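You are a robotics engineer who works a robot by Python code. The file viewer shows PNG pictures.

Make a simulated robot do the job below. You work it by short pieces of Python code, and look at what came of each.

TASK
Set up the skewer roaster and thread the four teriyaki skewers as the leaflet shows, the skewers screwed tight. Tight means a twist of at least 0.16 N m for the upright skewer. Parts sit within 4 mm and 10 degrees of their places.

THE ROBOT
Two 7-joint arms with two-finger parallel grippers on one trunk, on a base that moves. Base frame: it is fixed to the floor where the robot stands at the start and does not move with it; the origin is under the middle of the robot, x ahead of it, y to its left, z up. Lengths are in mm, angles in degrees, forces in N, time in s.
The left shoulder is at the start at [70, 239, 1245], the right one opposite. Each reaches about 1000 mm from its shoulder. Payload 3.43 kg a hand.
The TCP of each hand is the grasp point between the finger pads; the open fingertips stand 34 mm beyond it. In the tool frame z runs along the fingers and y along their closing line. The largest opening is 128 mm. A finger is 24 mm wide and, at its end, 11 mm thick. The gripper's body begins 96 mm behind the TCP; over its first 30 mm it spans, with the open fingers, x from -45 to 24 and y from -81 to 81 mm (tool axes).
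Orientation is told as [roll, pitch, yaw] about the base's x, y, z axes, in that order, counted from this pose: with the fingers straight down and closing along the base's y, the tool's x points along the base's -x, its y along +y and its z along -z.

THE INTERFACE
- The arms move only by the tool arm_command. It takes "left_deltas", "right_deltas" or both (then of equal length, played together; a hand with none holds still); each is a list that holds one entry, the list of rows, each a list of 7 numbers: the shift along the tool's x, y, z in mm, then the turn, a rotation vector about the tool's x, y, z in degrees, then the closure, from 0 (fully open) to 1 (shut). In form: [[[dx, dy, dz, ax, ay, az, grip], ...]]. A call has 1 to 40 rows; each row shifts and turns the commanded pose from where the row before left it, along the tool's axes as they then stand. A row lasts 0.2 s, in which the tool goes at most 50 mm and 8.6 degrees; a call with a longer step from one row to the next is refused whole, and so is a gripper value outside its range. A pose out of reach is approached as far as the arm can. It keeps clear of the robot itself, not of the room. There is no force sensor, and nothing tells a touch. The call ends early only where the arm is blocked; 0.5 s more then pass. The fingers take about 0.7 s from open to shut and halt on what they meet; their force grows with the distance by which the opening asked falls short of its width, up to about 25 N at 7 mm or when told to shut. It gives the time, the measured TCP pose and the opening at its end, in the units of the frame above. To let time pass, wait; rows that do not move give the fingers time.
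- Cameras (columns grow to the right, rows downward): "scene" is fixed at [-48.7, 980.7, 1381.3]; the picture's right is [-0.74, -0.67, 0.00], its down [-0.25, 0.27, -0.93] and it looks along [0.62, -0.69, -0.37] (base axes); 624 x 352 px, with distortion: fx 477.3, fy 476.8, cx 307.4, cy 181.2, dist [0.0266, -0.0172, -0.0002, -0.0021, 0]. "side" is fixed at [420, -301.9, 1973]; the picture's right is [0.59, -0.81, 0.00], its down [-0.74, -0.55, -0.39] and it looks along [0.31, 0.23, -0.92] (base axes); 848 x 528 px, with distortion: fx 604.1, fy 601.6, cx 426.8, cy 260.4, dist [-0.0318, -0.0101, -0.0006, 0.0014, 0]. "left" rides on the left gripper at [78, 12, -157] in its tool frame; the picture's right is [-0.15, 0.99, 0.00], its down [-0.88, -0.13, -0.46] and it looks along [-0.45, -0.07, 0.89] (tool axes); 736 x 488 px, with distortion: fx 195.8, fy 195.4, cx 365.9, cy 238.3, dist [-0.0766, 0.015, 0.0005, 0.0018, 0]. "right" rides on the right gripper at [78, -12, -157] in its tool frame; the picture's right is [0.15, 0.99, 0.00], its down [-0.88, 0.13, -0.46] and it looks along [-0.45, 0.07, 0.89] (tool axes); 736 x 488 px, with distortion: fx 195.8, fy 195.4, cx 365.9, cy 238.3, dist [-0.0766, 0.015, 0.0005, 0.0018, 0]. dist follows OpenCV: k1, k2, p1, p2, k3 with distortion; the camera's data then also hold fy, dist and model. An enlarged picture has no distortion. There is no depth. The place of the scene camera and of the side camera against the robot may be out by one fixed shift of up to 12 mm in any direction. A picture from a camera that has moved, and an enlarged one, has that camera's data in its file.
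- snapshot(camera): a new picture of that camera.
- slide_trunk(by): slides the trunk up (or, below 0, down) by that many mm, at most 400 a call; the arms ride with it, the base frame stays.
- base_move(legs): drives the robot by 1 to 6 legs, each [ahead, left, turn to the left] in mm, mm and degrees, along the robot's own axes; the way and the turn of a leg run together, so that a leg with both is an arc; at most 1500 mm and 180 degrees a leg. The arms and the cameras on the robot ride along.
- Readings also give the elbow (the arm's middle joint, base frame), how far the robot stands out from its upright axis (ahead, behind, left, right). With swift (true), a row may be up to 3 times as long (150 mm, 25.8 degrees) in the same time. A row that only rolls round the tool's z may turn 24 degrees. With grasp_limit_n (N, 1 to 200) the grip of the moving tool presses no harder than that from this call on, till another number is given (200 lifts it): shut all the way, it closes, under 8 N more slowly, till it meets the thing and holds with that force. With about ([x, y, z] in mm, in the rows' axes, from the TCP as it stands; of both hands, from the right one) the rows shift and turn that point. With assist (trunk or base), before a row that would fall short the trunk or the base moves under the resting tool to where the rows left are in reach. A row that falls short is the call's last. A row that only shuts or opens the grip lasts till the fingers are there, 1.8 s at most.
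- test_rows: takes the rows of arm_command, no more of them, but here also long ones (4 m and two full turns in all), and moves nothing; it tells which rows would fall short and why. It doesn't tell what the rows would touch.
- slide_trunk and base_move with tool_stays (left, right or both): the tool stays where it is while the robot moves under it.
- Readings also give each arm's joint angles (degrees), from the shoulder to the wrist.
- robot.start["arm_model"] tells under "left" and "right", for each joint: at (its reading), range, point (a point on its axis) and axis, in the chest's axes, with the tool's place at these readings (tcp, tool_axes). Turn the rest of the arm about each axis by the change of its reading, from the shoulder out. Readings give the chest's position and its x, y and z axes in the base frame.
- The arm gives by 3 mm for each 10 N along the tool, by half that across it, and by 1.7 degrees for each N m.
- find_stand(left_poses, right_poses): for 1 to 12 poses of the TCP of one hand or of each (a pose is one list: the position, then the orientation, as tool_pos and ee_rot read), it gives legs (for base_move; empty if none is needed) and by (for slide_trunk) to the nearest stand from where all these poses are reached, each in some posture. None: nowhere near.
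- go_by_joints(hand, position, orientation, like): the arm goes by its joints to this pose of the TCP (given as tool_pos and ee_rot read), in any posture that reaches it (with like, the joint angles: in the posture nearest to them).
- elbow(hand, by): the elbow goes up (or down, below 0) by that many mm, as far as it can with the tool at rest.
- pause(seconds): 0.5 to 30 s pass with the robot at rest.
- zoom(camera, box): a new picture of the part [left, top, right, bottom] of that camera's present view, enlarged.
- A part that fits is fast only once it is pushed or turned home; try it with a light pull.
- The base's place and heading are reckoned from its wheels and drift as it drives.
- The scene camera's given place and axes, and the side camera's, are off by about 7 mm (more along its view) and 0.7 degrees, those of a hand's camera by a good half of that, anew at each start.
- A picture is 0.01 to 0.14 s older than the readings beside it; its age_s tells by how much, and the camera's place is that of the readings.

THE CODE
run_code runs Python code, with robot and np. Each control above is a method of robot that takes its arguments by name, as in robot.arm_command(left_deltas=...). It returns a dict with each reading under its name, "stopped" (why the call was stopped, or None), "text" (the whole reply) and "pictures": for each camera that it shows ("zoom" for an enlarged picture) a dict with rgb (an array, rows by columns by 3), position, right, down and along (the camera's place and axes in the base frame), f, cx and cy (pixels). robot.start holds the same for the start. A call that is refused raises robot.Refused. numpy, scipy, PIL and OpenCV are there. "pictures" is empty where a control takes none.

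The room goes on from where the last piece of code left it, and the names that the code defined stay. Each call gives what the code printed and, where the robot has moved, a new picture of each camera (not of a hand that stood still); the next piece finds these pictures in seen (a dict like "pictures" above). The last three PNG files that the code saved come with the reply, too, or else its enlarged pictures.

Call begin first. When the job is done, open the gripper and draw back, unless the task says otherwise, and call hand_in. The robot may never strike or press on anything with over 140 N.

Request:
begin()

```text
The code runs in /workdir/runs/start0.
time: 0.0
left_tool_pos: [609.8, 194.1, 1130.2]
left_ee_rot: [0.0, 0.1, 0.0]
left_finger_gap: 128.0
left_joint angles: [90.7, 36.0, -71.4, 99.1, -86.4, 108.6, -116.2]
left_elbow: [436.3, 464.9, 1260.9]
right_tool_pos: [444.4, -276.0, 1189.1]
right_ee_rot: [0.0, 0.1, 0.0]
right_finger_gap: 128.1
right_joint angles: [92.5, 52.7, -58.9, 126.2, -67.9, 115.1, -101.2]
right_elbow: [351.1, -563.3, 1274.8]
trunk travel left (down, up): [-725.0, 215.0]
robot x, y, heading: [2.0, 0.5, -0.1]
stands out: [663.0, 299.0, 546.0, 645.0]
chest position: [4.5, -0.7, 1243.9]
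chest axes: [[1.0, 0.0, -0.0041], [0.0, 1.0, 0.0004], [0.0041, -0.0004, 1.0]]
at 0 s; pictures: scene, right, left, side
```

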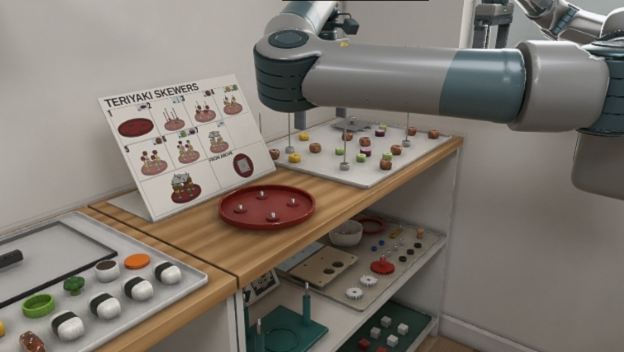

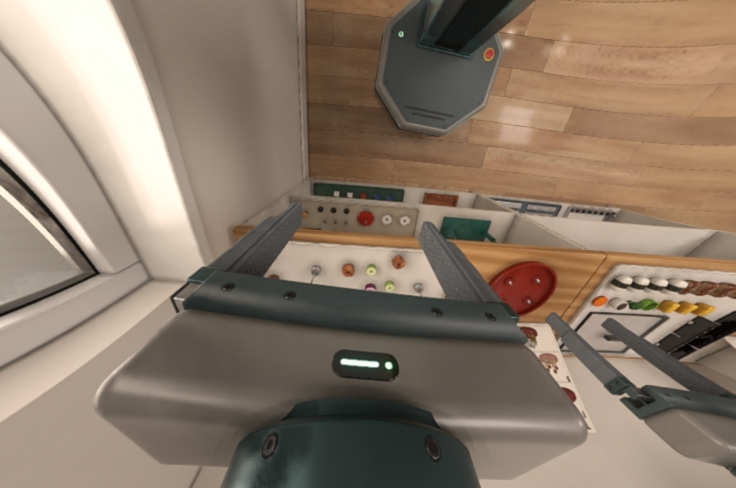

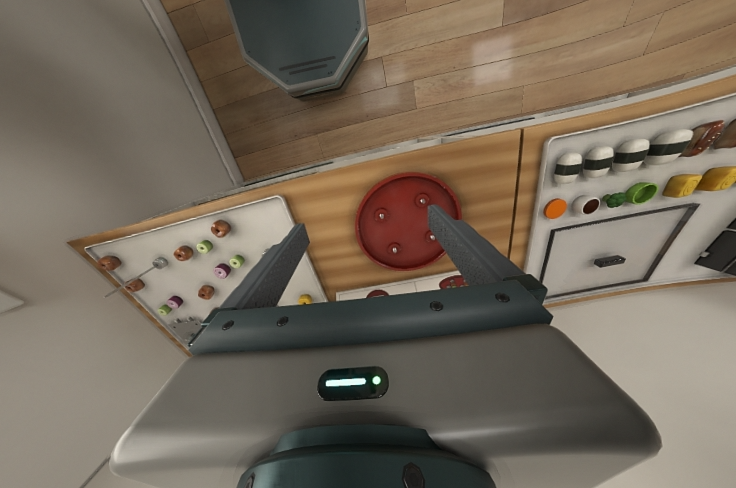

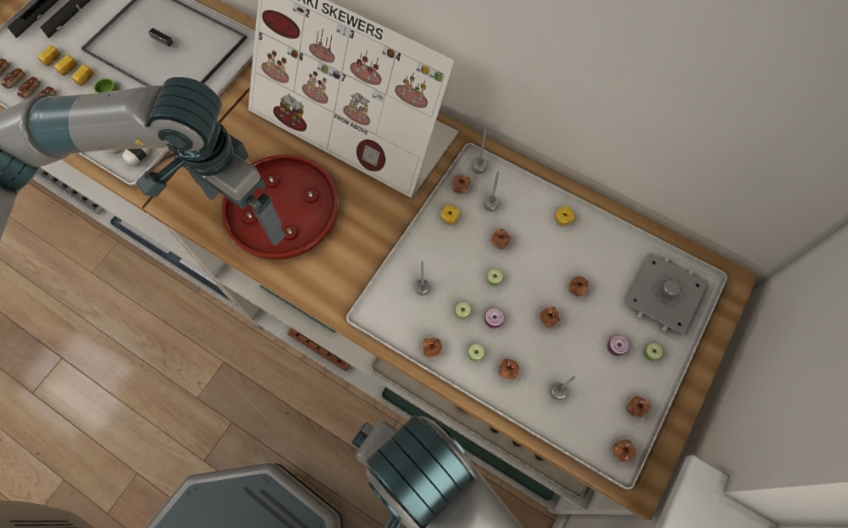

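```python
from PIL import Image
import cv2
print(robot.start.keys())
for k,v in robot.start.items():
    if k not in('pictures','text'): print(k,v)
for k,p in robot.start['pictures'].items():
    print(k,{a:b for a,b in p.items() if a!='rgb'})
r=robot.zoom(camera='scene',box=[90,65,290,225])
r=robot.zoom(camera='side',box=[240,0,460,200])
print(r['pictures']['zoom']['rgb'].shape)
```

```text
dict_keys(['stopped', 'text', 'time', 'left_tool_pos', 'left_ee_rot', 'left_finger_gap', 'left_joint angles', 'left_elbow', 'right_tool_pos', 'right_ee_rot', 'right_finger_gap', 'right_joint angles', 'right_elbow', 'trunk travel left (down, up)', 'robot x, y, heading', 'stands out', 'chest position', 'chest axes', 'pictures', 'arm_model'])
stopped None
time 0.0
left_tool_pos [609.8, 194.1, 1130.2]
left_ee_rot [0.0, 0.1, 0.0]
left_finger_gap 128.0
left_joint angles [90.7, 36.0, -71.4, 99.1, -86.4, 108.6, -116.2]
left_elbow [436.3, 464.9, 1260.9]
right_tool_pos [444.4, -276.0, 1189.1]
right_ee_rot [0.0, 0.1, 0.0]
right_finger_gap 128.1
right_joint angles [92.5, 52.7, -58.9, 126.2, -67.9, 115.1, -101.2]
right_elbow [351.1, -563.3, 1274.8]
trunk travel left (down, up) [-725.0, 215.0]
robot x, y, heading [2.0, 0.5, -0.1]
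stands out [663.0, 299.0, 546.0, 645.0]
chest position [4.5, -0.7, 1243.9]
chest axes [[1.0, 0.0, -0.0041], [0.0, 1.0, 0.0004], [0.0041, -0.0004, 1.0]]
arm_model {'left': {'at': [90.72, 35.97, -71.43, 99.13, -86.43, 108.56, -116.2], 'range': [[-66.0, 170.0], [-23.0, 147.0], [-147.0, 147.0], [2.0, 144.0], [-164.0, 164.0], [-115.0, 115.0], [-172.0, 172.0]], 'point': [[64.9, 163.8, 0.6], [64.9, 240.0, 0.5], [168.9, 315.4, 2.2], [429.6, 466.5, 16.9], [503.3, 389.9, 53.7], [598.6, 195.2, 127.3], [598.9, 195.2, 72.3]], 'axis': [[0.0, -1.0, 0.0004], [-0.0167, 0.0004, 0.9999], [-0.8093, -0.5873, -0.0133], [0.2028, -0.2581, -0.9446], [-0.416, 0.8505, -0.3217], [0.8974, 0.4412, 0.0061], [-0.0071, 0.0005, 1.0]], 'slides': [False, False, False, False, False, False, False], 'tcp': [600.2, 195.1, -108.7], 'tool_axes': [[-1.0, 0.0003, -0.0071], [0.0003, 1.0, -0.0005], [0.0071, -0.0005, -1.0]]}, 'right': {'at': [92.5, 52.7, -58.95, 126.15, -67.93, 115.1, -101.18], 'range': [[-66.0, 170.0], [-23.0, 147.0], [-147.0, 147.0], [2.0, 144.0], [-164.0, 164.0], [-115.0, 115.0], [-172.0, 172.0]], 'point': [[64.9, -162.8, 0.7], [64.9, -238.9, 0.7], [142.7, -341.2, 4.5], [345.6, -562.7, 31.1], [392.8, -478.0, 88.2], [432.3, -274.6, 185.5], [432.7, -274.6, 130.5]], 'axis': [[0.0, -1.0, 0.0004], [0.0478, -0.0004, -0.9989], [0.6053, -0.7955, 0.0293], [-0.4508, -0.3123, 0.8362], [0.1727, 0.8886, 0.4249], [-0.981, 0.194, -0.007], [0.0071, -0.0005, -1.0]], 'slides': [False, False, False, False, False, False, False], 'tcp': [434.0, -274.7, -50.5], 'tool_axes': [[-1.0, 0.0, -0.0071], [0.0, 1.0, -0.0005], [0.0071, -0.0005, -1.0]]}}
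scene {'position': array([ -48.7,  980.7, 1381.3]), 'right': array([-0.7433, -0.669 ,  0.    ]), 'down': array([-0.246 ,  0.2733, -0.9299]), 'along': array([ 0.6221, -0.6912, -0.3678]), 'f': 477.3, 'cx': 307.4, 'cy': 181.2, 'fy': 476.8, 'dist': array([ 0.0266, -0.0172, -0.0002, -0.0021,  0.    ]), 'model': 'radial', 'age_s': 0.097}
right {'position': array([ 366.5, -285.9, 1347.4]), 'right': array([-0.1466,  0.9892,  0.0012]), 'down': array([0.8808, 0.1299, 0.4552]), 'along': array([ 0.4501,  0.0678, -0.8904]), 'f': 195.8, 'cx': 365.9, 'cy': 238.3, 'fy': 195.4, 'dist': array([-0.0766,  0.015 ,  0.0005,  0.0018,  0.    ]), 'model': 'radial', 'age_s': 0.018}
left {'position': array([ 532.4,  204.6, 1287.6]), 'right': array([ 1.470e-01,  9.892e-01, -1.000e-04]), 'down': array([ 0.8808, -0.1308,  0.4551]), 'along': array([ 0.4501, -0.0671, -0.8904]), 'f': 195.8, 'cx': 365.9, 'cy': 238.3, 'fy': 195.4, 'dist': array([-0.0766,  0.015 ,  0.0005,  0.0018,  0.    ]), 'model': 'radial', 'age_s': 0.048}
side {'position': array([ 420. , -301.9, 1973. ]), 'right': array([ 0.5929, -0.8053,  0.    ]), 'down': array([-0.7421, -0.5464, -0.3882]), 'along': array([ 0.3126,  0.2302, -0.9216]), 'f': 604.1, 'cx': 426.8, 'cy': 260.4, 'fy': 601.6, 'dist': array([-0.0318, -0.0101, -0.0006,  0.0014,  0.    ]), 'model': 'radial', 'age_s': 0.063}
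(527, 848, 3)
at 0 s; pictures: 002_zoom.png, 003_zoom.png
```

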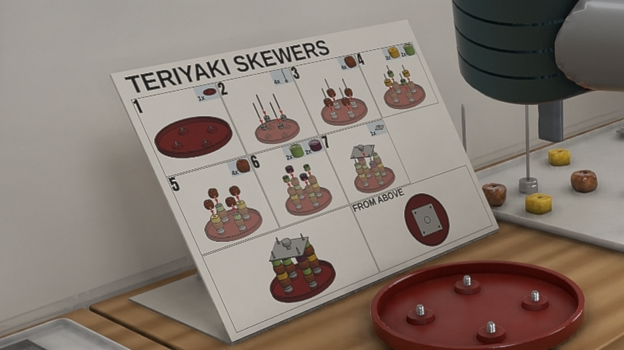

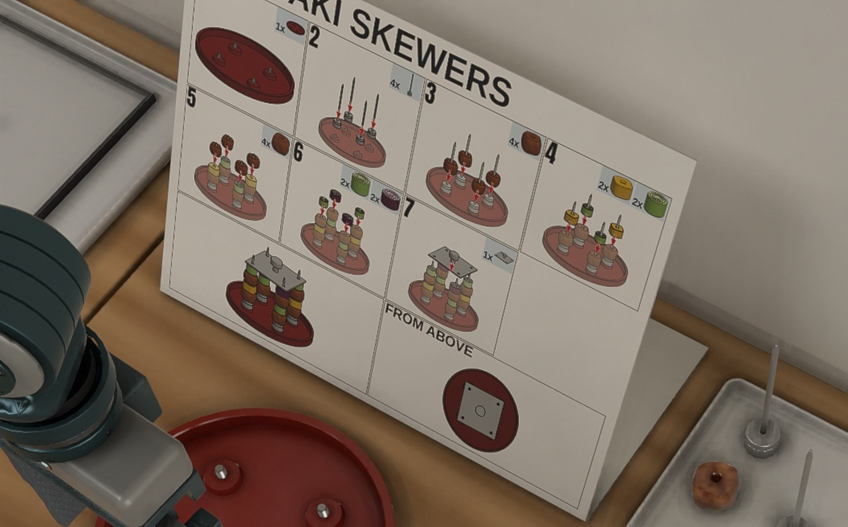

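```python
def zs(cam,box,name=None,show=True):
    r=robot.zoom(camera=cam,box=box)
    p=r['pictures']['zoom']
    if name: Image.fromarray(p['rgb']).save(name)
    return p
zs('side',[340,20,460,125],'a.png')
zs('side',[255,30,375,135],'b.png')
zs('side',[320,85,420,185],'c.png');
```

```text
at 0 s; pictures: a.png, b.png, c.png
```

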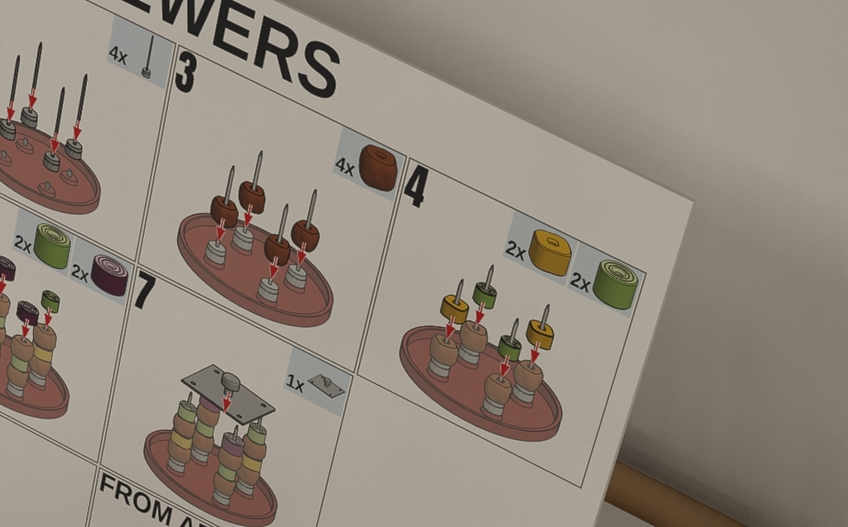

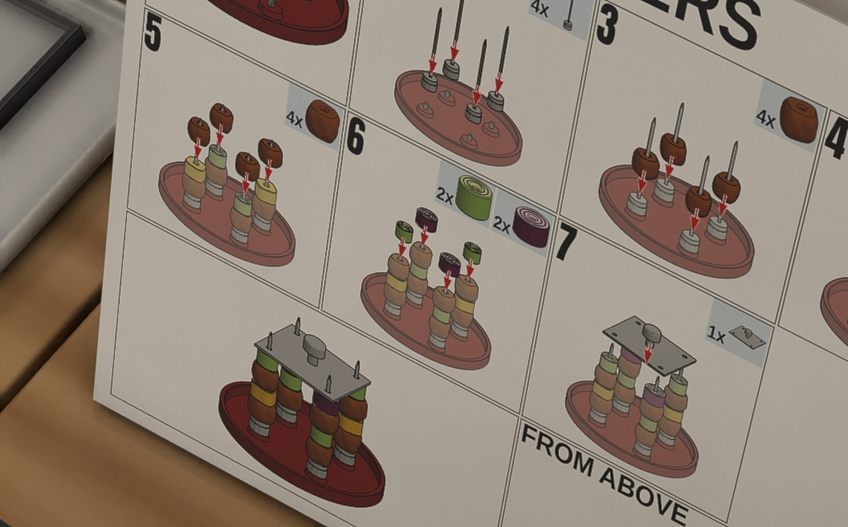

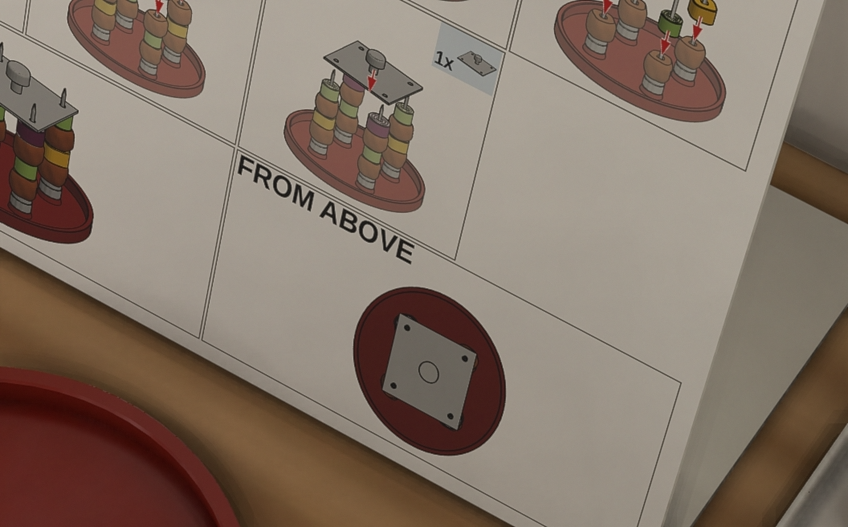

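```python
zs('side',[420,115,610,260],'a.png')
zs('side',[590,235,740,385],'b.png')
zs('side',[215,140,355,265],'c.png');
```

```text
at 0 s; pictures: a.png, b.png, c.png
```

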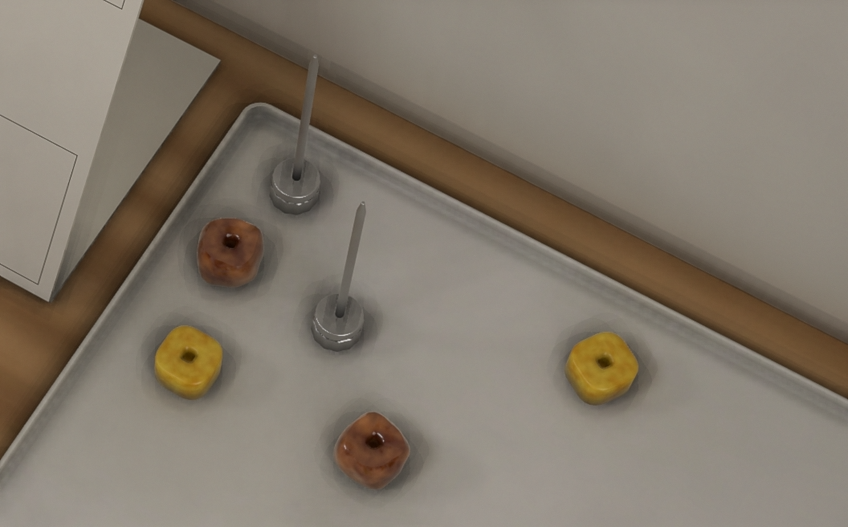

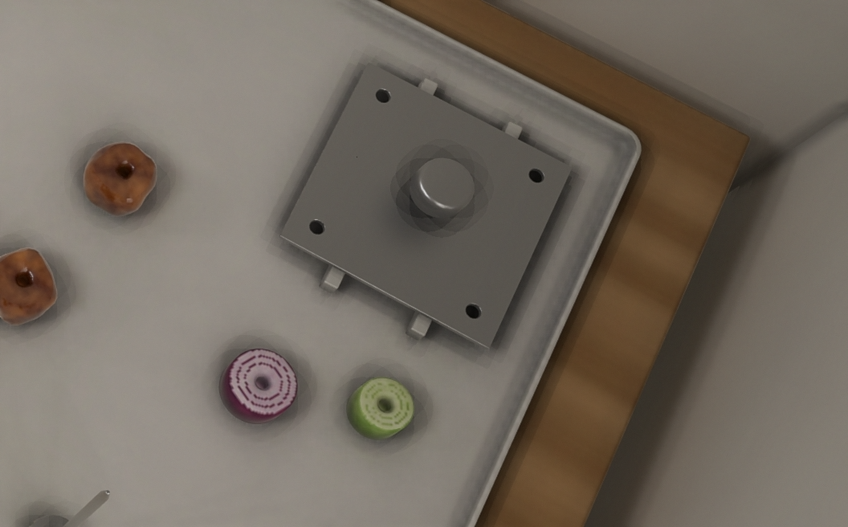

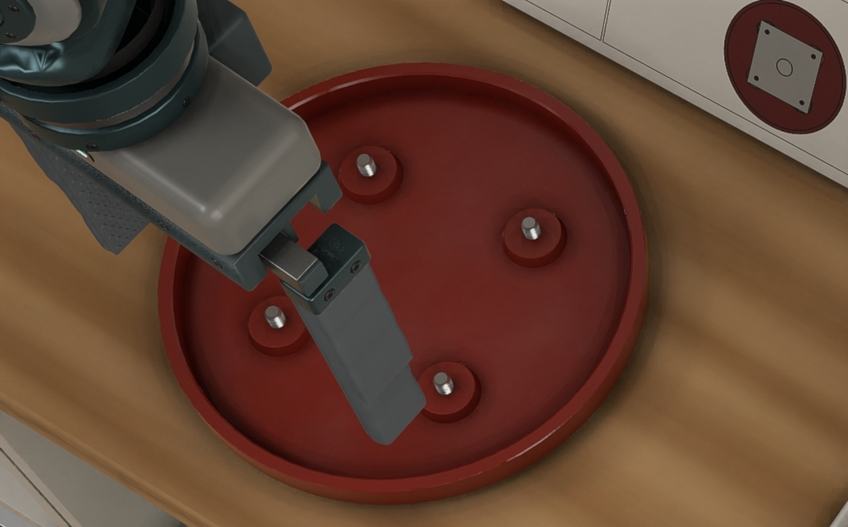

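```python
zs('side',[400,250,600,410],'a.png')
zs('scene',[210,172,320,236],'b.png')
zs('scene',[260,100,450,200],'c.png');
```

```text
at 0 s; pictures: a.png, b.png, c.png
```

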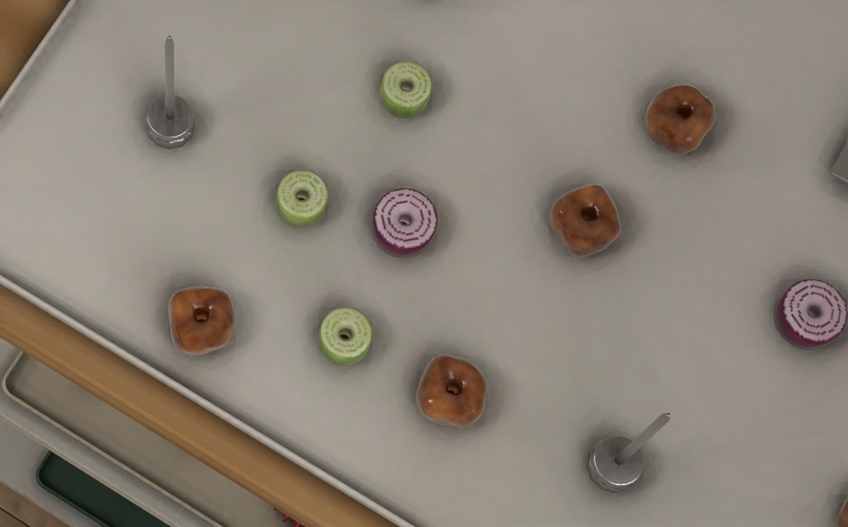

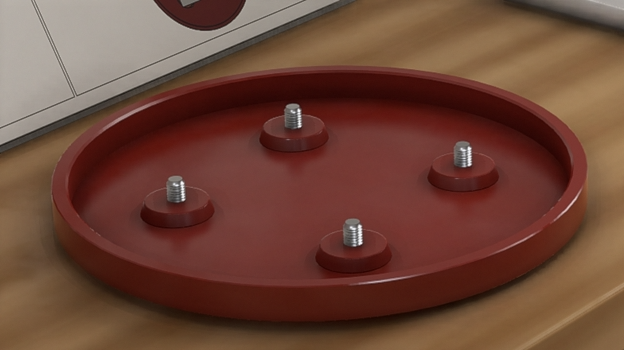

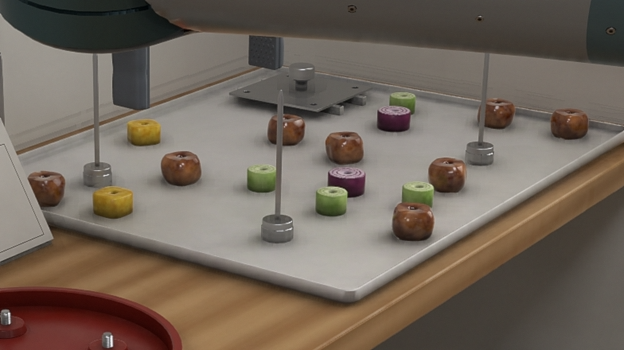

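```python
src='''
import numpy as np, cv2
from PIL import Image, ImageDraw
from scipy.spatial.transform import Rotation as Rot
R0=np.diag([-1.,1,-1])
def rpy2R(rpy): return Rot.from_euler('xyz',rpy,degrees=True).as_matrix()@R0
def R2rpy(R): return Rot.from_matrix(R@R0.T).as_euler('xyz',degrees=True)
def Kof(p): return np.array([[p['f'],0,p['cx']],[0,p.get('fy',p['f']),p['cy']],[0,0,1.]])
def Dof(p):
    d=p.get('dist',None)
    return np.zeros(5) if d is None else np.array(d,float)
def Rcam(p): return np.array([p['right'],p['down'],p['along']],float).T
def ray(p,uv):
    n=cv2.undistortPointsIter(np.array([[uv]],float),Kof(p),Dof(p),None,None,(3,100,1e-9))[0,0]
    d=Rcam(p)@np.array([n[0],n[1],1]); return np.array(p['position'],float),d/np.linalg.norm(d)
def proj(p,X):
    X=np.atleast_2d(np.array(X,float)); c=(X-p['position'])@np.linalg.inv(Rcam(p)).T
    uv,_=cv2.projectPoints(c.reshape(-1,1,3),np.zeros(3),np.zeros(3),Kof(p),Dof(p)); return uv.reshape(-1,2).squeeze()
def onz(p,uv,z):
    o,d=ray(p,uv); return o+d*(z-o[2])/d[2]
def tri(obs):
    A=np.zeros((3,3));b=np.zeros(3);rs=[ray(p,uv) for p,uv in obs]
    for o,d in rs:
        M=np.eye(3)-np.outer(d,d);A+=M;b+=M@o
    X=np.linalg.solve(A,b)
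    return X,[round(float(np.linalg.norm(np.cross(X-o,d))),2) for o,d in rs]
'''
open('lib.py','w').write(src); exec(src)
np.set_printoptions(precision=2,suppress=True,linewidth=150)
sd=zs('side',[215,140,355,265]); sc=zs('scene',[210,172,320,236])
print({a:b for a,b in sd.items() if a!='rgb'})
L=robot.start['pictures']['left']
for a,b,c in [((365,160),(176,179),(433,237)),((530,222),(292,106),(395,249)),((443,378),(463,144),(381,215)),((274,312),(352,221),(423,200))]:
    print(tri([(sd,a),(sc,b)]), tri([(sd,a),(sc,b),(L,c)]))
sd2=zs('side',[400,250,600,410]); sc2=zs('scene',[260,100,450,200])
print('tip',tri([(sd2,(169,37)),(sc2,(280,90))]))
print('nut top',tri([(sd2,(170,115)),(sc2,(278,220))]))
print('onion top',tri([(sd2,(405,218)),(sc2,(346,174))]))
print('leek top',tri([(sd2,(302,194)),(sc2,(331,191))]))
print('chick top',tri([(sd2,(201,313)),(sc2,(413,206))]))
S=robot.start['pictures']['side'];C=robot.start['pictures']['scene']
print('tray corner',tri([(S,(347,319)),(sc2,(352,294))]))
```

```text
{'position': array([ 420. , -301.9, 1973. ]), 'right': array([ 0.59, -0.81,  0.  ]), 'down': array([-0.74, -0.55, -0.39]), 'along': array([ 0.31,  0.23, -0.92]), 'f': 2520.4, 'cx': 1018.7, 'cy': 507.1, 'age_s': 0.063}
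(array([742.39, 328.04, 917.77]), [5.98, 5.98]) (array([742.06, 324.86, 915.95]), [4.06, 8.75, 6.11])
(array([763.55, 240.99, 918.48]), [5.98, 5.98]) (array([761.35, 239.31, 917.04]), [2.87, 9.1, 6.23])
(array([676.8 , 219.3 , 918.31]), [5.88, 5.88]) (array([675.32, 217.44, 917.95]), [3.75, 8.11, 4.51])
(array([655.97, 306.85, 917.97]), [6.34, 6.34]) (array([655.61, 303.82, 916.91]), [4.7, 8.63, 5.17])
tip (array([ 737.34,  -59.25, 1036.44]), [6.14, 6.14])
nut top (array([736.67, -59.45, 919.92]), [4.97, 4.97])
onion top (array([ 764.88, -201.68,  922.23]), [5.42, 5.42])
leek top (array([ 742.41, -147.33,  923.46]), [5.89, 5.89])
chick top (array([ 651.85, -143.63,  931.15]), [5.38, 5.38])
tray corner (array([603.87,  15.1 , 908.82]), [4.97, 4.97])
at 0 s; pictures: 014_zoom.png, 015_zoom.png, 016_zoom.png
```

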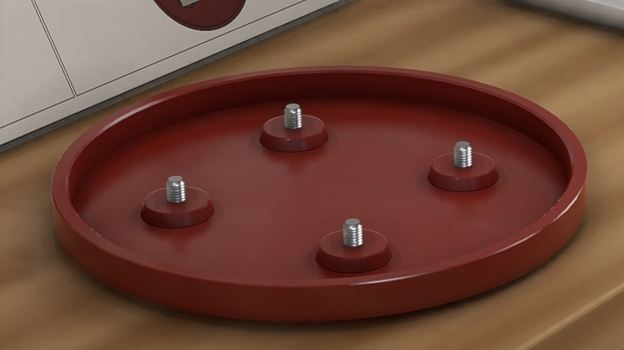

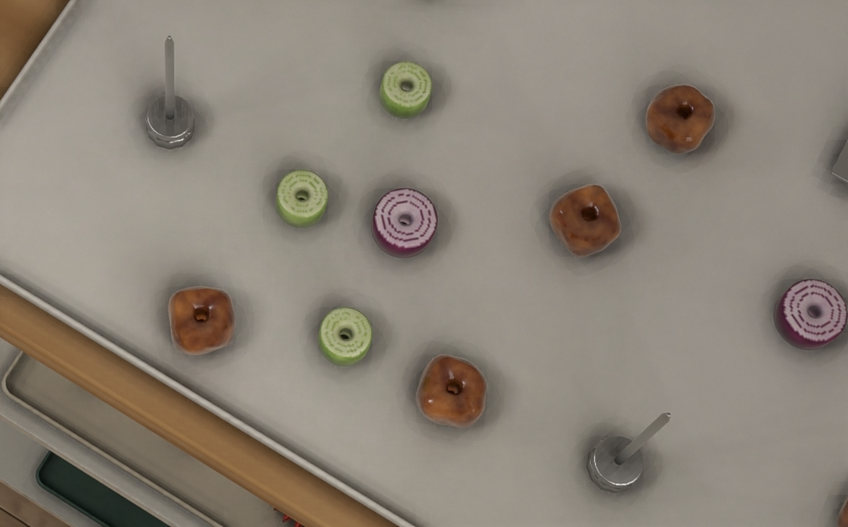

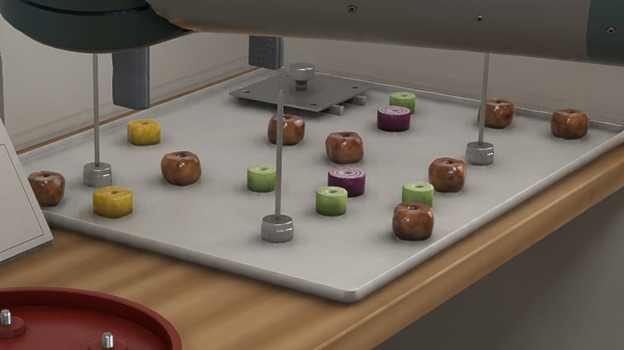

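```python
parts={'sk1':(480,164,920),'sk2':(492,202,920),'sk3':(422,284,920),'sk4':(559,390,920),
'c1':(461,183,930),'c2':(501,238,930),'c3':(579,285,930),'c4':(550,315,930),'c5':(432,346,930),'c6':(509,368,930),'c7':(639,406,930),'c8':(624,450,930),
'p1':(450,213,923),'p2':(565,214,923),'l1':(495,275,923),'l2':(463,309,923),'l3':(477,351,923),'l4':(655,351,923),'o1':(494,316,923),'o2':(619,344,923),'plate':(671,288,940)}
P0={k:onz(S,v[:2],v[2]) for k,v in parts.items()}
for k,v in P0.items(): print(k,v)
for n,uv,z in [('tray FL',(347,319),908),('tray BL',(470,143),908),('tray BR',(728,272),908),('tray FR',(634,489),908),('table BR',(757,275),900),('table FR',(655,515),900),('table F',(145,208),900),('leaf BL',(249,107),900),('leaf BR',(411,196),900)]:
    print(n,onz(S,uv,z))
print('leaf TR',tri([(S,(453,58)),(C,(234,74))]))
print('leaf BR',tri([(S,(411,196)),(C,(276,170))]))
print('leaf BL',tri([(S,(249,107)),(C,(154,222))]))
poses=[[*P0[k][:2],940,0,0,0] for k in ['sk1','plate','c8','c7','p2','c5','l4']]+[[742,328,950,0,0,0],[656,307,1100,0,0,0],[742,328,1100,0,0,0]]
print(robot.find_stand(right_poses=[[float(x) for x in p] for p in poses]))
```

```text
sk1 [1012.8    0.6  920. ]
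sk2 [954.46 -68.01 920.  ]
sk3 [733.34 -60.06 920.  ]
sk4 [ 715.62 -369.42  920.  ]
c1 [948.48   3.15 930.  ]
c2 [ 894.91 -127.56  930.  ]
c3 [ 900.3  -296.68  930.  ]
c4 [ 819.12 -284.27  930.  ]
c5 [ 646.35 -146.58  930.  ]
c6 [ 694.03 -278.09  930.  ]
c7 [ 770.21 -493.91  930.  ]
c8 [ 691.26 -509.12  930.  ]
p1 [884.11 -16.33 923.  ]
p2 [1015.43 -198.28  923.  ]
l1 [ 827.71 -159.77  923.  ]
l2 [ 737.5  -150.08  923.  ]
l3 [ 687.84 -215.25  923.  ]
l4 [ 875.32 -471.1   923.  ]
o1 [ 759.88 -203.13  923.  ]
o2 [ 848.54 -412.67  923.  ]
plate [ 990.57 -435.88  940.  ]
tray FL [599.55  12.72 908.  ]
tray BL [1049.52   49.82  908.  ]
tray BR [1102.7  -513.56  908.  ]
tray FR [ 651.75 -558.24  908.  ]
table BR [1135.68 -563.65  900.  ]
table FR [ 638.08 -608.6   900.  ]
table F [539.   492.99 900.  ]
leaf BL [847.08 492.71 900.  ]
leaf BR [879.1   75.82 900.  ]
leaf TR (array([1028.88,   91.42, 1161.17]), [4.14, 4.14])
leaf BR (array([881.66,  77.53, 902.4 ]), [3.85, 3.85])
leaf BL (array([848.27, 493.67, 901.36]), [2.04, 2.04])
{'stopped': None, 'text': 'legs: [[225.0, -75.0, 0.0], [0.0, 0.0, 60.0]]\nby: 200.0', 'legs': [[225.0, -75.0, 0.0], [0.0, 0.0, 60.0]], 'by': 200.0, 'pictures': {}}
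at 0 s; pictures: scene, side
```

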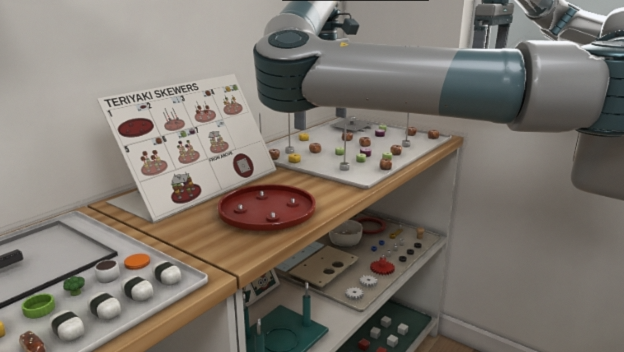

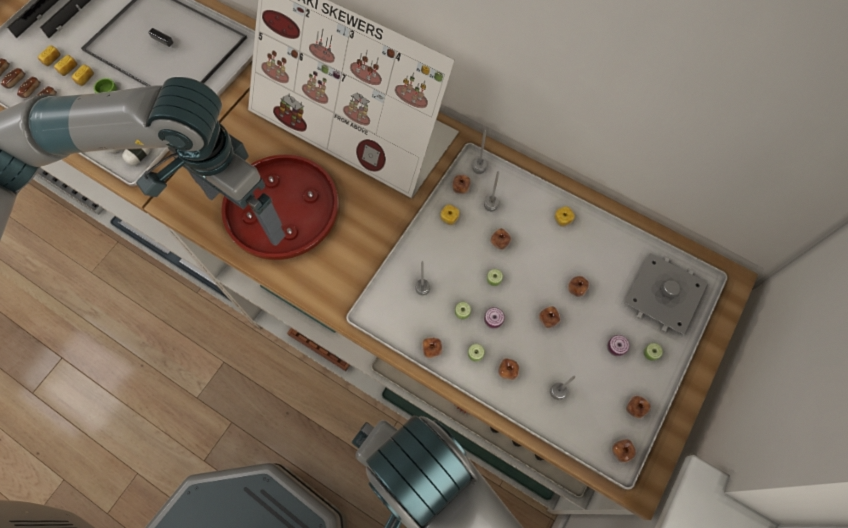

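```python
AM=robot.start['arm_model']
def fk(side,q,full=False):
    m=AM[side];T=np.eye(4);pts=[]
    for i in range(7):
        a=np.array(m['axis'][i]);a=a/np.linalg.norm(a);p=np.array(m['point'][i])
        pts.append((T@np.r_[p,1])[:3])
        R=Rot.from_rotvec(a*np.radians(q[i]-m['at'][i])).as_matrix()
        Ti=np.eye(4);Ti[:3,:3]=R;Ti[:3,3]=p-R@p;T=T@Ti
    p=(T@np.r_[m['tcp'],1])[:3];R=T[:3,:3]@np.array(m['tool_axes']).T
    return (p,R,pts) if full else (p,R)
for e in [2,10,20,30,45,60,90,120,144]:
    q=list(AM['right']['at']);q[3]=e
    p,R,pts=fk('right',q,True);print(e,np.linalg.norm(pts[5]-pts[1]))
for z in [0,100,200,300]:
    print(z,onz(S,(258,464),z),onz(S,(205,468),z),onz(S,(281,464),z),onz(S,(350,510),z))
Rr=robot.start['pictures']['right']
print(tri([(Rr,(400,128)),(L,(296,95))]),tri([(Rr,(440,135)),(L,(340,87))]))
for uv in [(308,180),(303,10),(305,100)]: print('wall',onz(Rr,uv,0))
zs('side',[600,400,848,528],'a.png')
Image.fromarray(cv2.resize(Rr['rgb'],None,fx=1.5,fy=1.5)).save('b.png')
```

```text
2 765.9786719881263
10 767.7761636865209
20 764.8383238590817
30 756.1636048777717
45 732.5581414095731
60 696.6341980388503
90 590.6565087800977
120 446.16795016654885
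144 310.9913374130657
0 [218.3  204.94   0.  ] [109.25 330.22   0.  ] [261.55 147.1    0.  ] [ 285.78 -110.55    0.  ]
100 [228.53 179.25 100.  ] [125.   298.18 100.  ] [269.58 124.34 100.  ] [ 292.58 -120.25  100.  ]
200 [238.75 153.56 200.  ] [140.75 266.14 200.  ] [277.61 101.59 200.  ] [ 299.38 -129.95  200.  ]
300 [248.97 127.87 300.  ] [156.5 234.1 300. ] [285.64  78.83 300.  ] [ 306.19 -139.65  300.  ]
(array([ 272.7 , -108.78,  144.81]), [3.68, 3.68]) (array([274.76, 115.19, 152.95]), [0.1, 0.1])
wall [ 664.25 -637.99    0.  ]
wall [-209.39 -698.93    0.  ]
wall [ 195.88 -672.24    0.  ]
at 0 s; pictures: a.png, b.png
```

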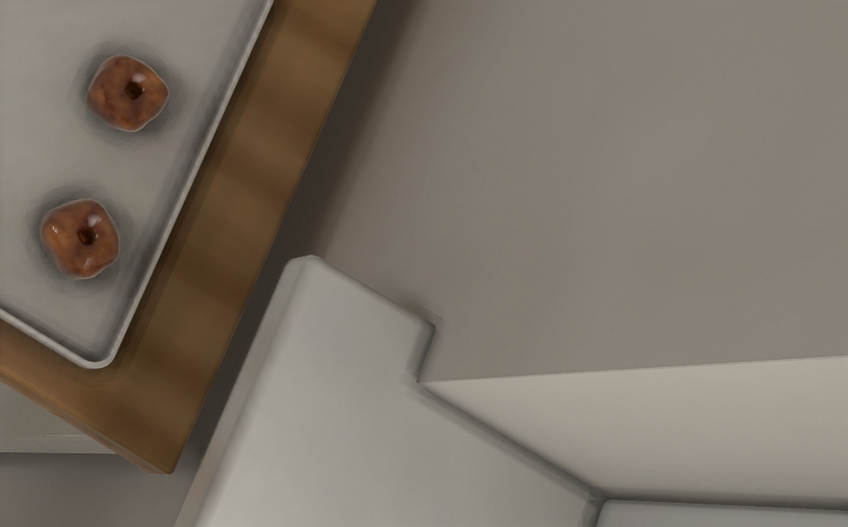

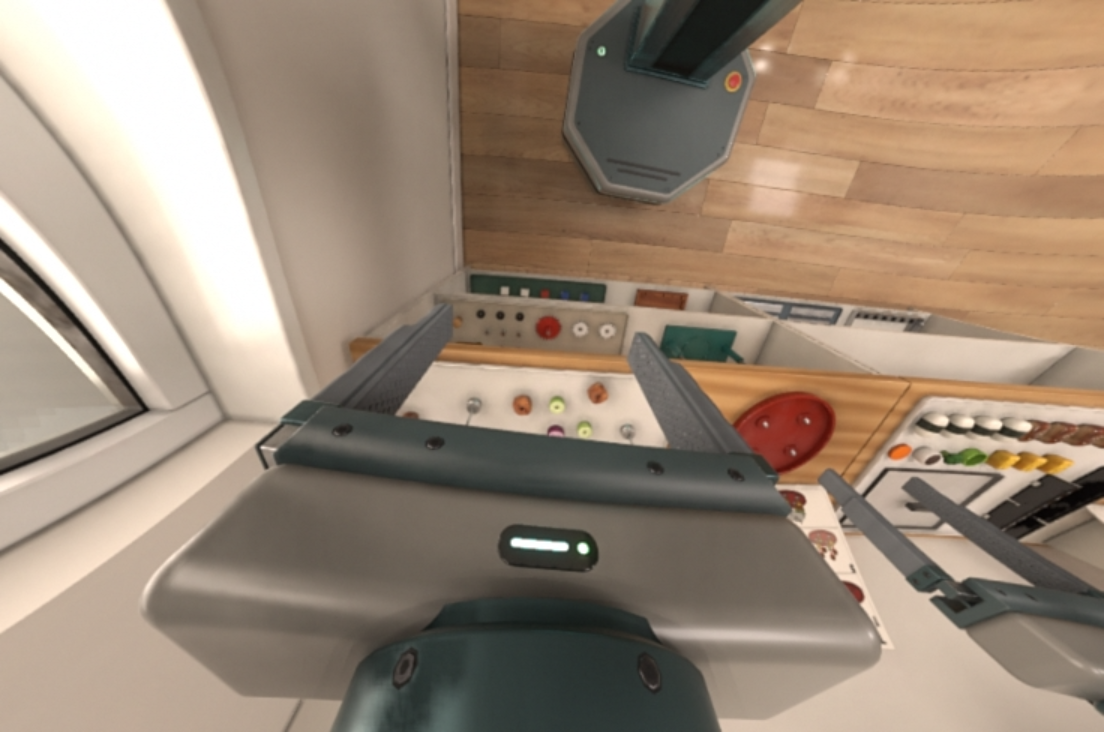

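```python
ST=dict(robot.start)
GR={'left':0.,'right':0.}
def upd(r):
    for k,v in r.items():
        if k not in('pictures','text'): ST[k]=v
    if r.get('stopped'): print('STOPPED:',r['stopped'])
    return r
def pose(h): return np.array(ST[h+'_tool_pos'],float),rpy2R(ST[h+'_ee_rot'])
def mkrows(p0,R0_,wps,g,step=30,astep=6):
    rows=[];p,R=np.array(p0,float),R0_
    for (p1,R1) in wps:
        p1=np.array(p1,float);rv=Rot.from_matrix(R.T@R1).as_rotvec()
        n=max(1,int(np.ceil(max(np.linalg.norm(p1-p)/step,np.degrees(np.linalg.norm(rv))/astep)-1e-9)))
        dp=(p1-p)/n
        for i in range(n):
            rows.append([*(R.T@dp),*np.degrees(rv/n),g]);R=R@Rot.from_rotvec(rv/n).as_matrix()
        p,R=p1,R1
    return [[float(x) for x in r] for r in rows]
def send(h,rows,**kw):
    r=None
    for i in range(0,len(rows),40):
        r=upd(robot.arm_command(**{h+'_deltas':[rows[i:i+40]]},**kw))
        if r.get('stopped'): break
    return r
def show(h):
    print(h,ST[h+'_tool_pos'],ST[h+'_ee_rot'],'gap',ST[h+'_finger_gap'],'q',ST[h+'_joint angles'],'elb',ST[h+'_elbow'],'chest',ST['chest position'],'t',ST['time'])
p,R=pose('left')
rows=mkrows(p,R,[((450,330,1180),rpy2R([0,0,0]))],0)
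print(robot.test_rows(left_deltas=[rows])['text'])
r=upd(robot.slide_trunk(by=100));print(r['text'])
```

```text
every row is in reach
time: 1.9
left_tool_pos: [609.7, 194.6, 1230.7]
left_ee_rot: [0.0, 0.2, 0.0]
left_finger_gap: 128.0
left_joint angles: [91.0, 36.0, -71.7, 99.0, -86.2, 108.5, -116.2]
left_elbow: [435.6, 465.3, 1361.1]
right_tool_pos: [444.9, -275.6, 1288.1]
right_ee_rot: [0.0, 0.2, 0.0]
right_finger_gap: 128.1
right_joint angles: [92.8, 52.7, -59.1, 126.1, -67.7, 115.0, -101.1]
right_elbow: [349.8, -562.9, 1374.1]
trunk travel left (down, up): [-825.0, 115.0]
robot x, y, heading: [2.0, 0.5, -0.1]
stands out: [664.0, 299.0, 546.0, 645.0]
chest position: [5.6, -0.5, 1343.2]
chest axes: [[1.0, 0.0, -0.0044], [0.0, 1.0, 0.0004], [0.0044, -0.0004, 1.0]]
at 2 s; pictures: scene, right, left, side
```

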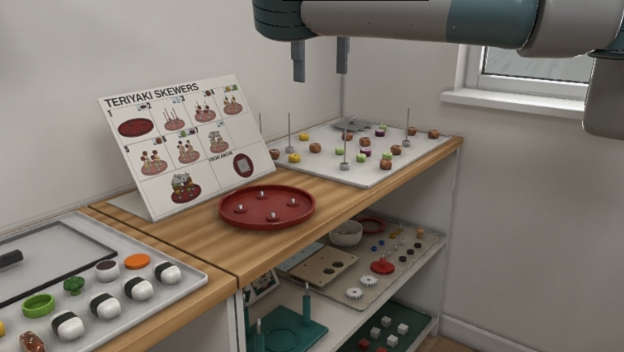

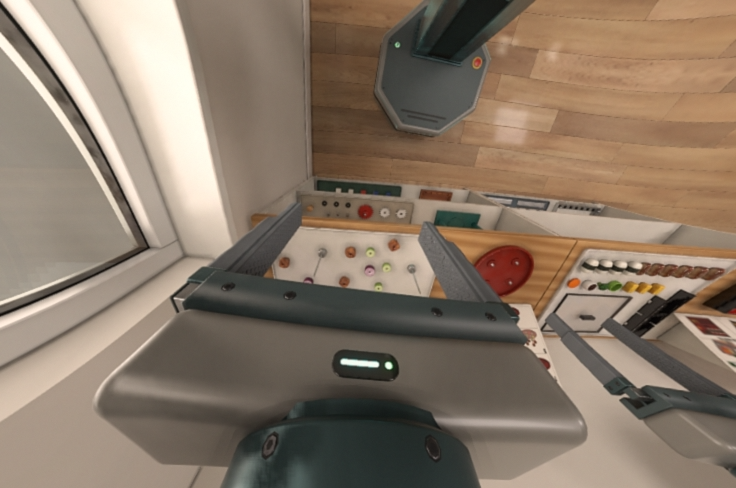

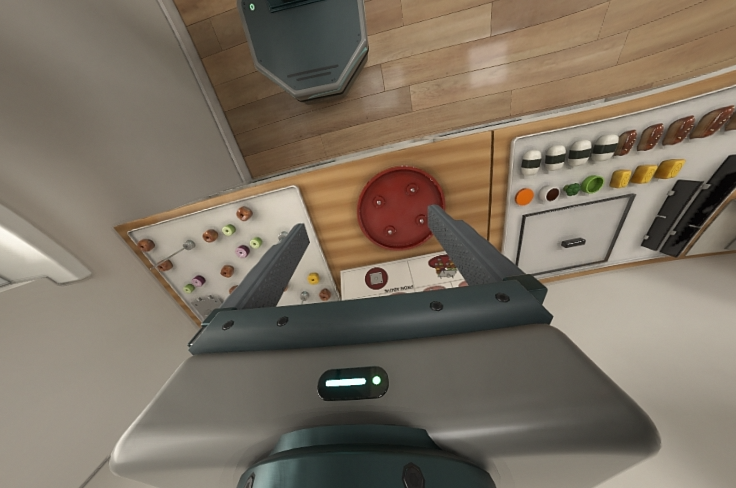

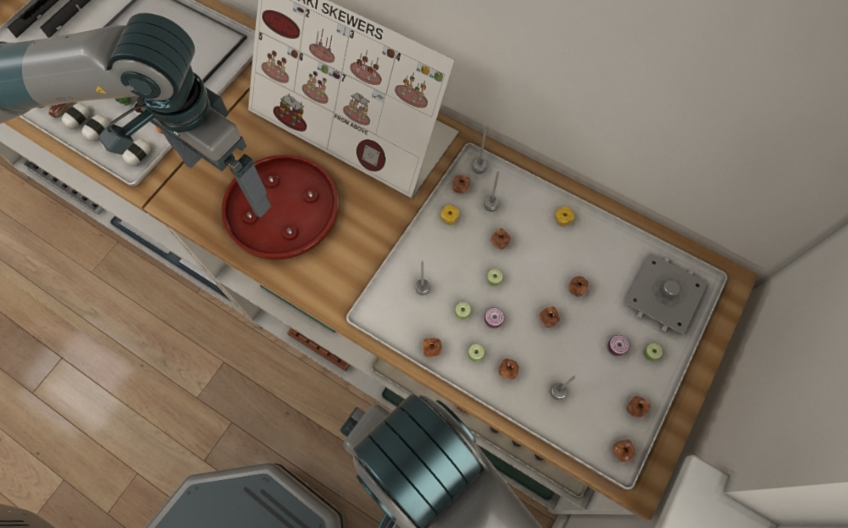

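```python
p,R=pose('left')
rows=mkrows(p,R,[((400,480,1200),rpy2R([0,0,30]))],0)
t=robot.test_rows(left_deltas=[rows])['text'];print(t)
if 'every row' in t:
    r=send('left',rows);show('left')
    for i in range(3):
        upd(robot.pause(seconds=0.5));show('left')
    r=send('left',[[0,0,0,0,0,0,0]]);show('left')
    r=send('left',[[0,0,0,0,0,0,0]]);show('left')
print(r['text'])
```

```text
every row is in reach
left [399.0, 481.3, 1198.6] [-0.3, -0.1, 29.9] gap 128.0 q [93.2, 87.1, -77.6, 125.9, -80.8, 102.2, -110.4] elb [122.5, 666.2, 1360.6] chest [3.3, 2.1, 1348.3] t 5.7
left [398.7, 481.3, 1198.7] [-0.3, -0.1, 29.9] gap 128.0 q [93.2, 87.2, -77.6, 126.0, -80.7, 102.2, -110.3] elb [122.5, 666.2, 1360.6] chest [3.1, 2.2, 1348.3] t 6.2
left [398.7, 481.3, 1198.7] [-0.3, -0.1, 29.9] gap 128.0 q [93.2, 87.2, -77.6, 126.0, -80.7, 102.2, -110.3] elb [122.5, 666.2, 1360.6] chest [3.1, 2.2, 1348.3] t 6.7
left [398.7, 481.3, 1198.7] [-0.3, -0.1, 29.9] gap 128.0 q [93.2, 87.2, -77.6, 126.0, -80.7, 102.2, -110.3] elb [122.5, 666.2, 1360.6] chest [3.1, 2.2, 1348.3] t 7.2
left [398.7, 481.3, 1198.7] [-0.3, -0.1, 29.9] gap 128.0 q [93.2, 87.1, -77.6, 126.0, -80.7, 102.2, -110.3] elb [122.5, 666.2, 1360.6] chest [3.1, 2.2, 1348.3] t 8.0
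left [399.2, 481.4, 1198.6] [-0.3, -0.1, 29.9] gap 128.0 q [93.2, 87.1, -77.6, 125.9, -80.8, 102.2, -110.4] elb [122.5, 666.2, 1360.6] chest [3.1, 2.2, 1348.3] t 8.3
time: 8.3
left_tool_pos: [399.2, 481.4, 1198.6]
left_ee_rot: [-0.3, -0.1, 29.9]
left_finger_gap: 128.0
left_joint angles: [93.2, 87.1, -77.6, 125.9, -80.8, 102.2, -110.4]
left_elbow: [122.5, 666.2, 1360.6]
right_tool_pos: [444.3, -274.7, 1289.6]
right_ee_rot: [0.0, 0.1, 0.0]
right_finger_gap: 128.1
right_joint angles: [92.1, 52.9, -59.3, 126.2, -68.5, 114.7, -101.6]
right_elbow: [350.0, -565.1, 1376.0]
left joints allow a turn about the tool's z of: [60.0, -280.0]
trunk travel left (down, up): [-825.0, 115.0]
robot x, y, heading: [2.0, 0.5, -0.1]
stands out: [491.0, 299.0, 741.0, 644.0]
chest position: [3.1, 2.2, 1348.3]
chest axes: [[1.0, 0.0, -0.0029], [0.0, 1.0, -0.0007], [0.0029, 0.0007, 1.0]]
at 8 s; pictures: scene, left, side
```

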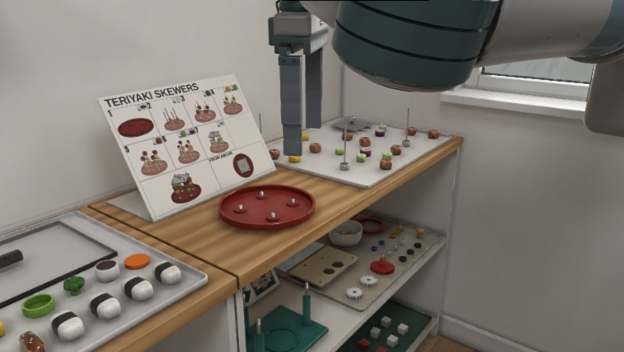

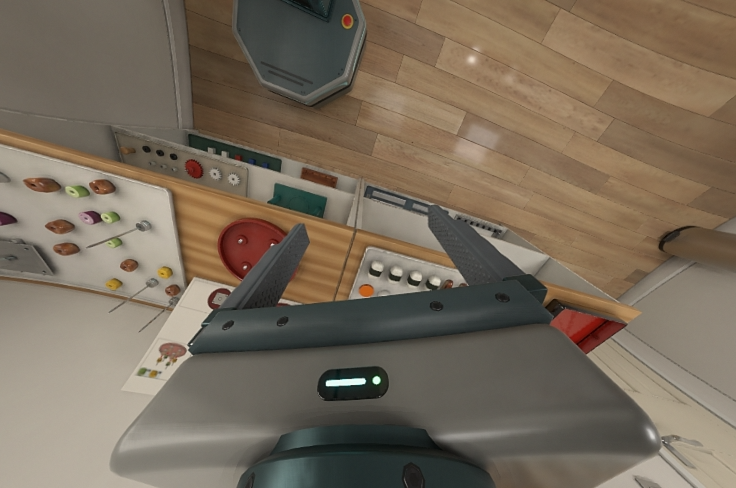

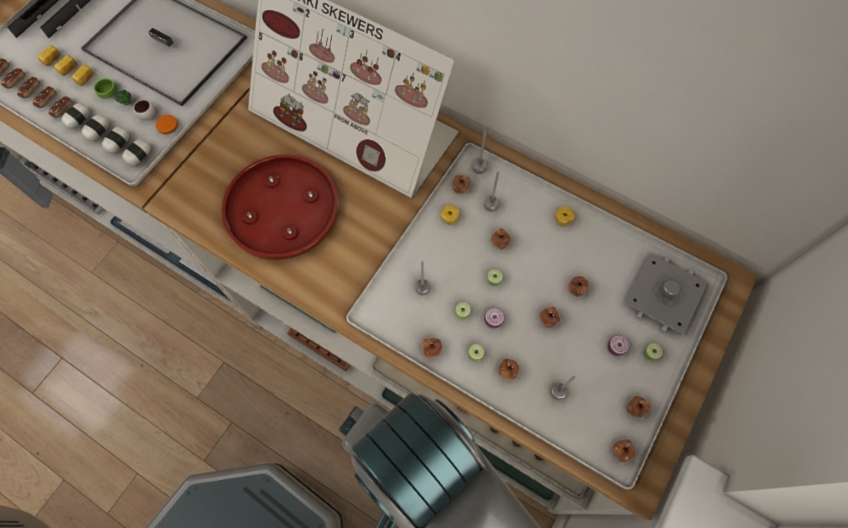

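```python
r=upd(robot.base_move(legs=[[0,110,0],[0,0,5],[245,-21,0]]));print(r['text'])
```

```text
time: 12.1
left_tool_pos: [614.0, 617.6, 1198.5]
left_ee_rot: [-0.1, 0.1, 34.2]
left_finger_gap: 128.0
left_joint angles: [93.2, 87.0, -77.6, 125.8, -80.8, 102.2, -110.4]
left_elbow: [321.1, 782.1, 1361.6]
right_tool_pos: [714.2, -131.3, 1289.1]
right_ee_rot: [0.0, 0.2, 4.3]
right_finger_gap: 128.1
right_joint angles: [92.1, 52.8, -59.3, 126.1, -68.5, 114.7, -101.6]
right_elbow: [640.3, -426.4, 1374.5]
trunk travel left (down, up): [-829.0, 111.0]
robot x, y, heading: [247.8, 110.6, 4.5]
stands out: [493.0, 299.0, 740.0, 644.0]
chest position: [253.3, 109.7, 1347.0]
chest axes: [[0.9971, 0.0758, -0.004], [-0.0758, 0.9971, -0.0006], [0.0039, 0.0009, 1.0]]
at 12 s; pictures: scene, right, left, side
```

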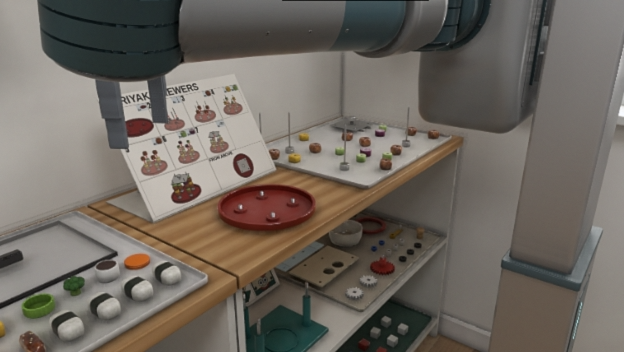

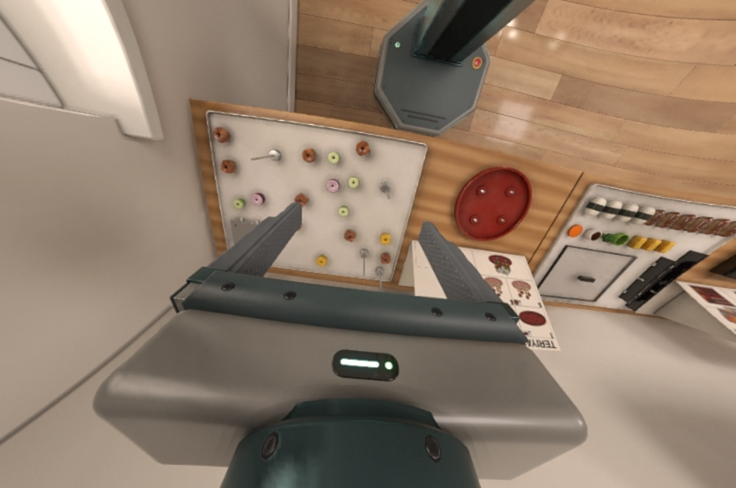

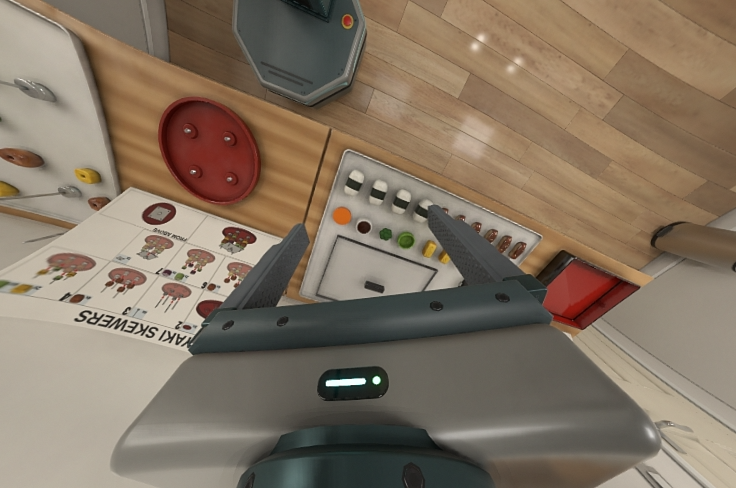

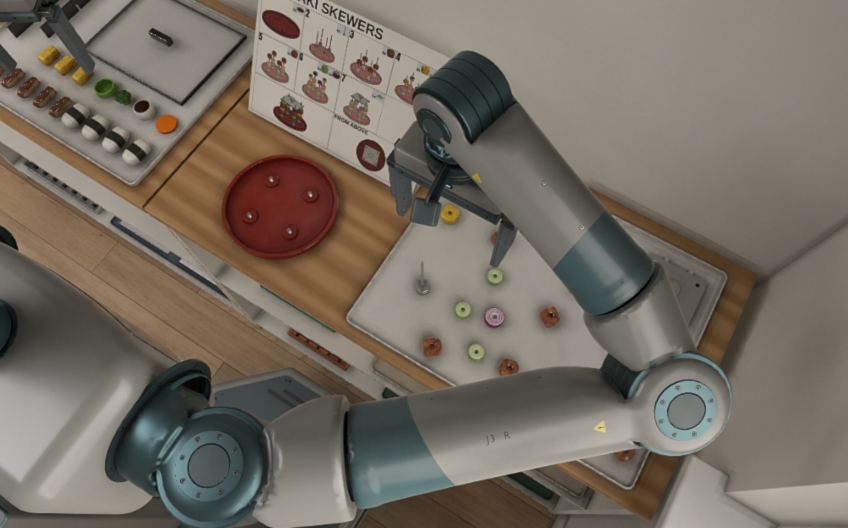

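```python
def goto(h,p,rpy=None,R=None,g=None,via=(),step=30,astep=6,fix=0,tol=0.4,test=True,**kw):
    if g is not None: GR[h]=g
    p0,Rc=pose(h)
    if R is None: R=Rc if rpy is None else rpy2R(rpy)
    rows=mkrows(p0,Rc,[(a,(R if b is None else b)) for a,b in via]+[(p,R)],GR[h],step,astep)
    if test:
        t=robot.test_rows(**{h+'_deltas':[rows[:40]]})['text']
        if 'every row is in reach' not in t: raise RuntimeError(t)
    r=send(h,rows,**kw)
    for i in range(fix):
        if r.get('stopped'): break
        p0,Rc=pose(h)
        if np.linalg.norm(p0-p)<tol and np.degrees(Rot.from_matrix(Rc.T@R).magnitude())<0.2: break
        r=send(h,mkrows(p0,Rc,[(p,R)],GR[h]),**kw)
    return r
def tst(h,wps):
    p0,Rc=pose(h);rows=mkrows(p0,Rc,[(a,rpy2R(b)) for a,b in wps],GR[h],300,90)
    return robot.test_rows(**{h+'_deltas':[rows]})['text']
for nm,wp in [('studs',[((709,273,1100),(0,0,0)),((742,328,940),(0,0,0)),((656,307,940),(0,0,0)),((656,307,1100),(0,0,0)),((742,328,1120),(0,0,0))]),
   ('sk1',[((1013,0,1120),(0,0,0)),((1013,0,935),(0,0,0))]),('plate',[((990,-436,1100),(0,0,0)),((990,-436,950),(0,0,0))]),('c8',[((691,-509,1100),(0,0,0)),((691,-509,935),(0,0,0))])]:
    print(nm,tst('right',wp))
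r=goto('right',(709,273,1060),(0,0,0),via=[((709,150,1180),None)]);show('right');print(r['text'])
```

```text
studs every row is in reach
sk1 every row is in reach
plate right hand would fall short: row 2, 3 (row 2: joint 7 at its end (1 is at the shoulder); short by 23.0 mm and 0.0 degrees; another posture of the arm reaches the last pose; with assist the robot looks for a place from which the rows are in reach)
c8 every row is in reach
right [706.8, 272.2, 1059.2] [-0.2, -0.2, 0.3] gap 128.1 q [86.7, 0.2, -94.2, 101.2, -94.5, 86.7, -74.7] elb [762.0, -62.3, 1321.7] chest [253.0, 111.6, 1347.7] t 17.0
time: 17.0
left_tool_pos: [611.7, 618.0, 1198.3]
left_ee_rot: [-0.2, 0.0, 34.2]
left_finger_gap: 128.0
left_joint angles: [93.3, 86.9, -77.5, 126.1, -80.6, 102.4, -110.0]
left_elbow: [321.1, 779.6, 1358.3]
right_tool_pos: [706.8, 272.2, 1059.2]
right_ee_rot: [-0.2, -0.2, 0.3]
right_finger_gap: 128.1
right_joint angles: [86.7, 0.2, -94.2, 101.2, -94.5, 86.7, -74.7]
right_elbow: [762.0, -62.3, 1321.7]
right joints allow a turn about the tool's z of: [250.0, -90.0]
trunk travel left (down, up): [-829.0, 111.0]
robot x, y, heading: [247.7, 110.6, 4.6]
stands out: [566.0, 299.0, 743.0, 299.0]
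chest position: [253.0, 111.6, 1347.7]
chest axes: [[0.9971, 0.0759, -0.0033], [-0.0759, 0.9971, -0.0023], [0.0031, 0.0026, 1.0]]
at 17 s; pictures: scene, right, side
```

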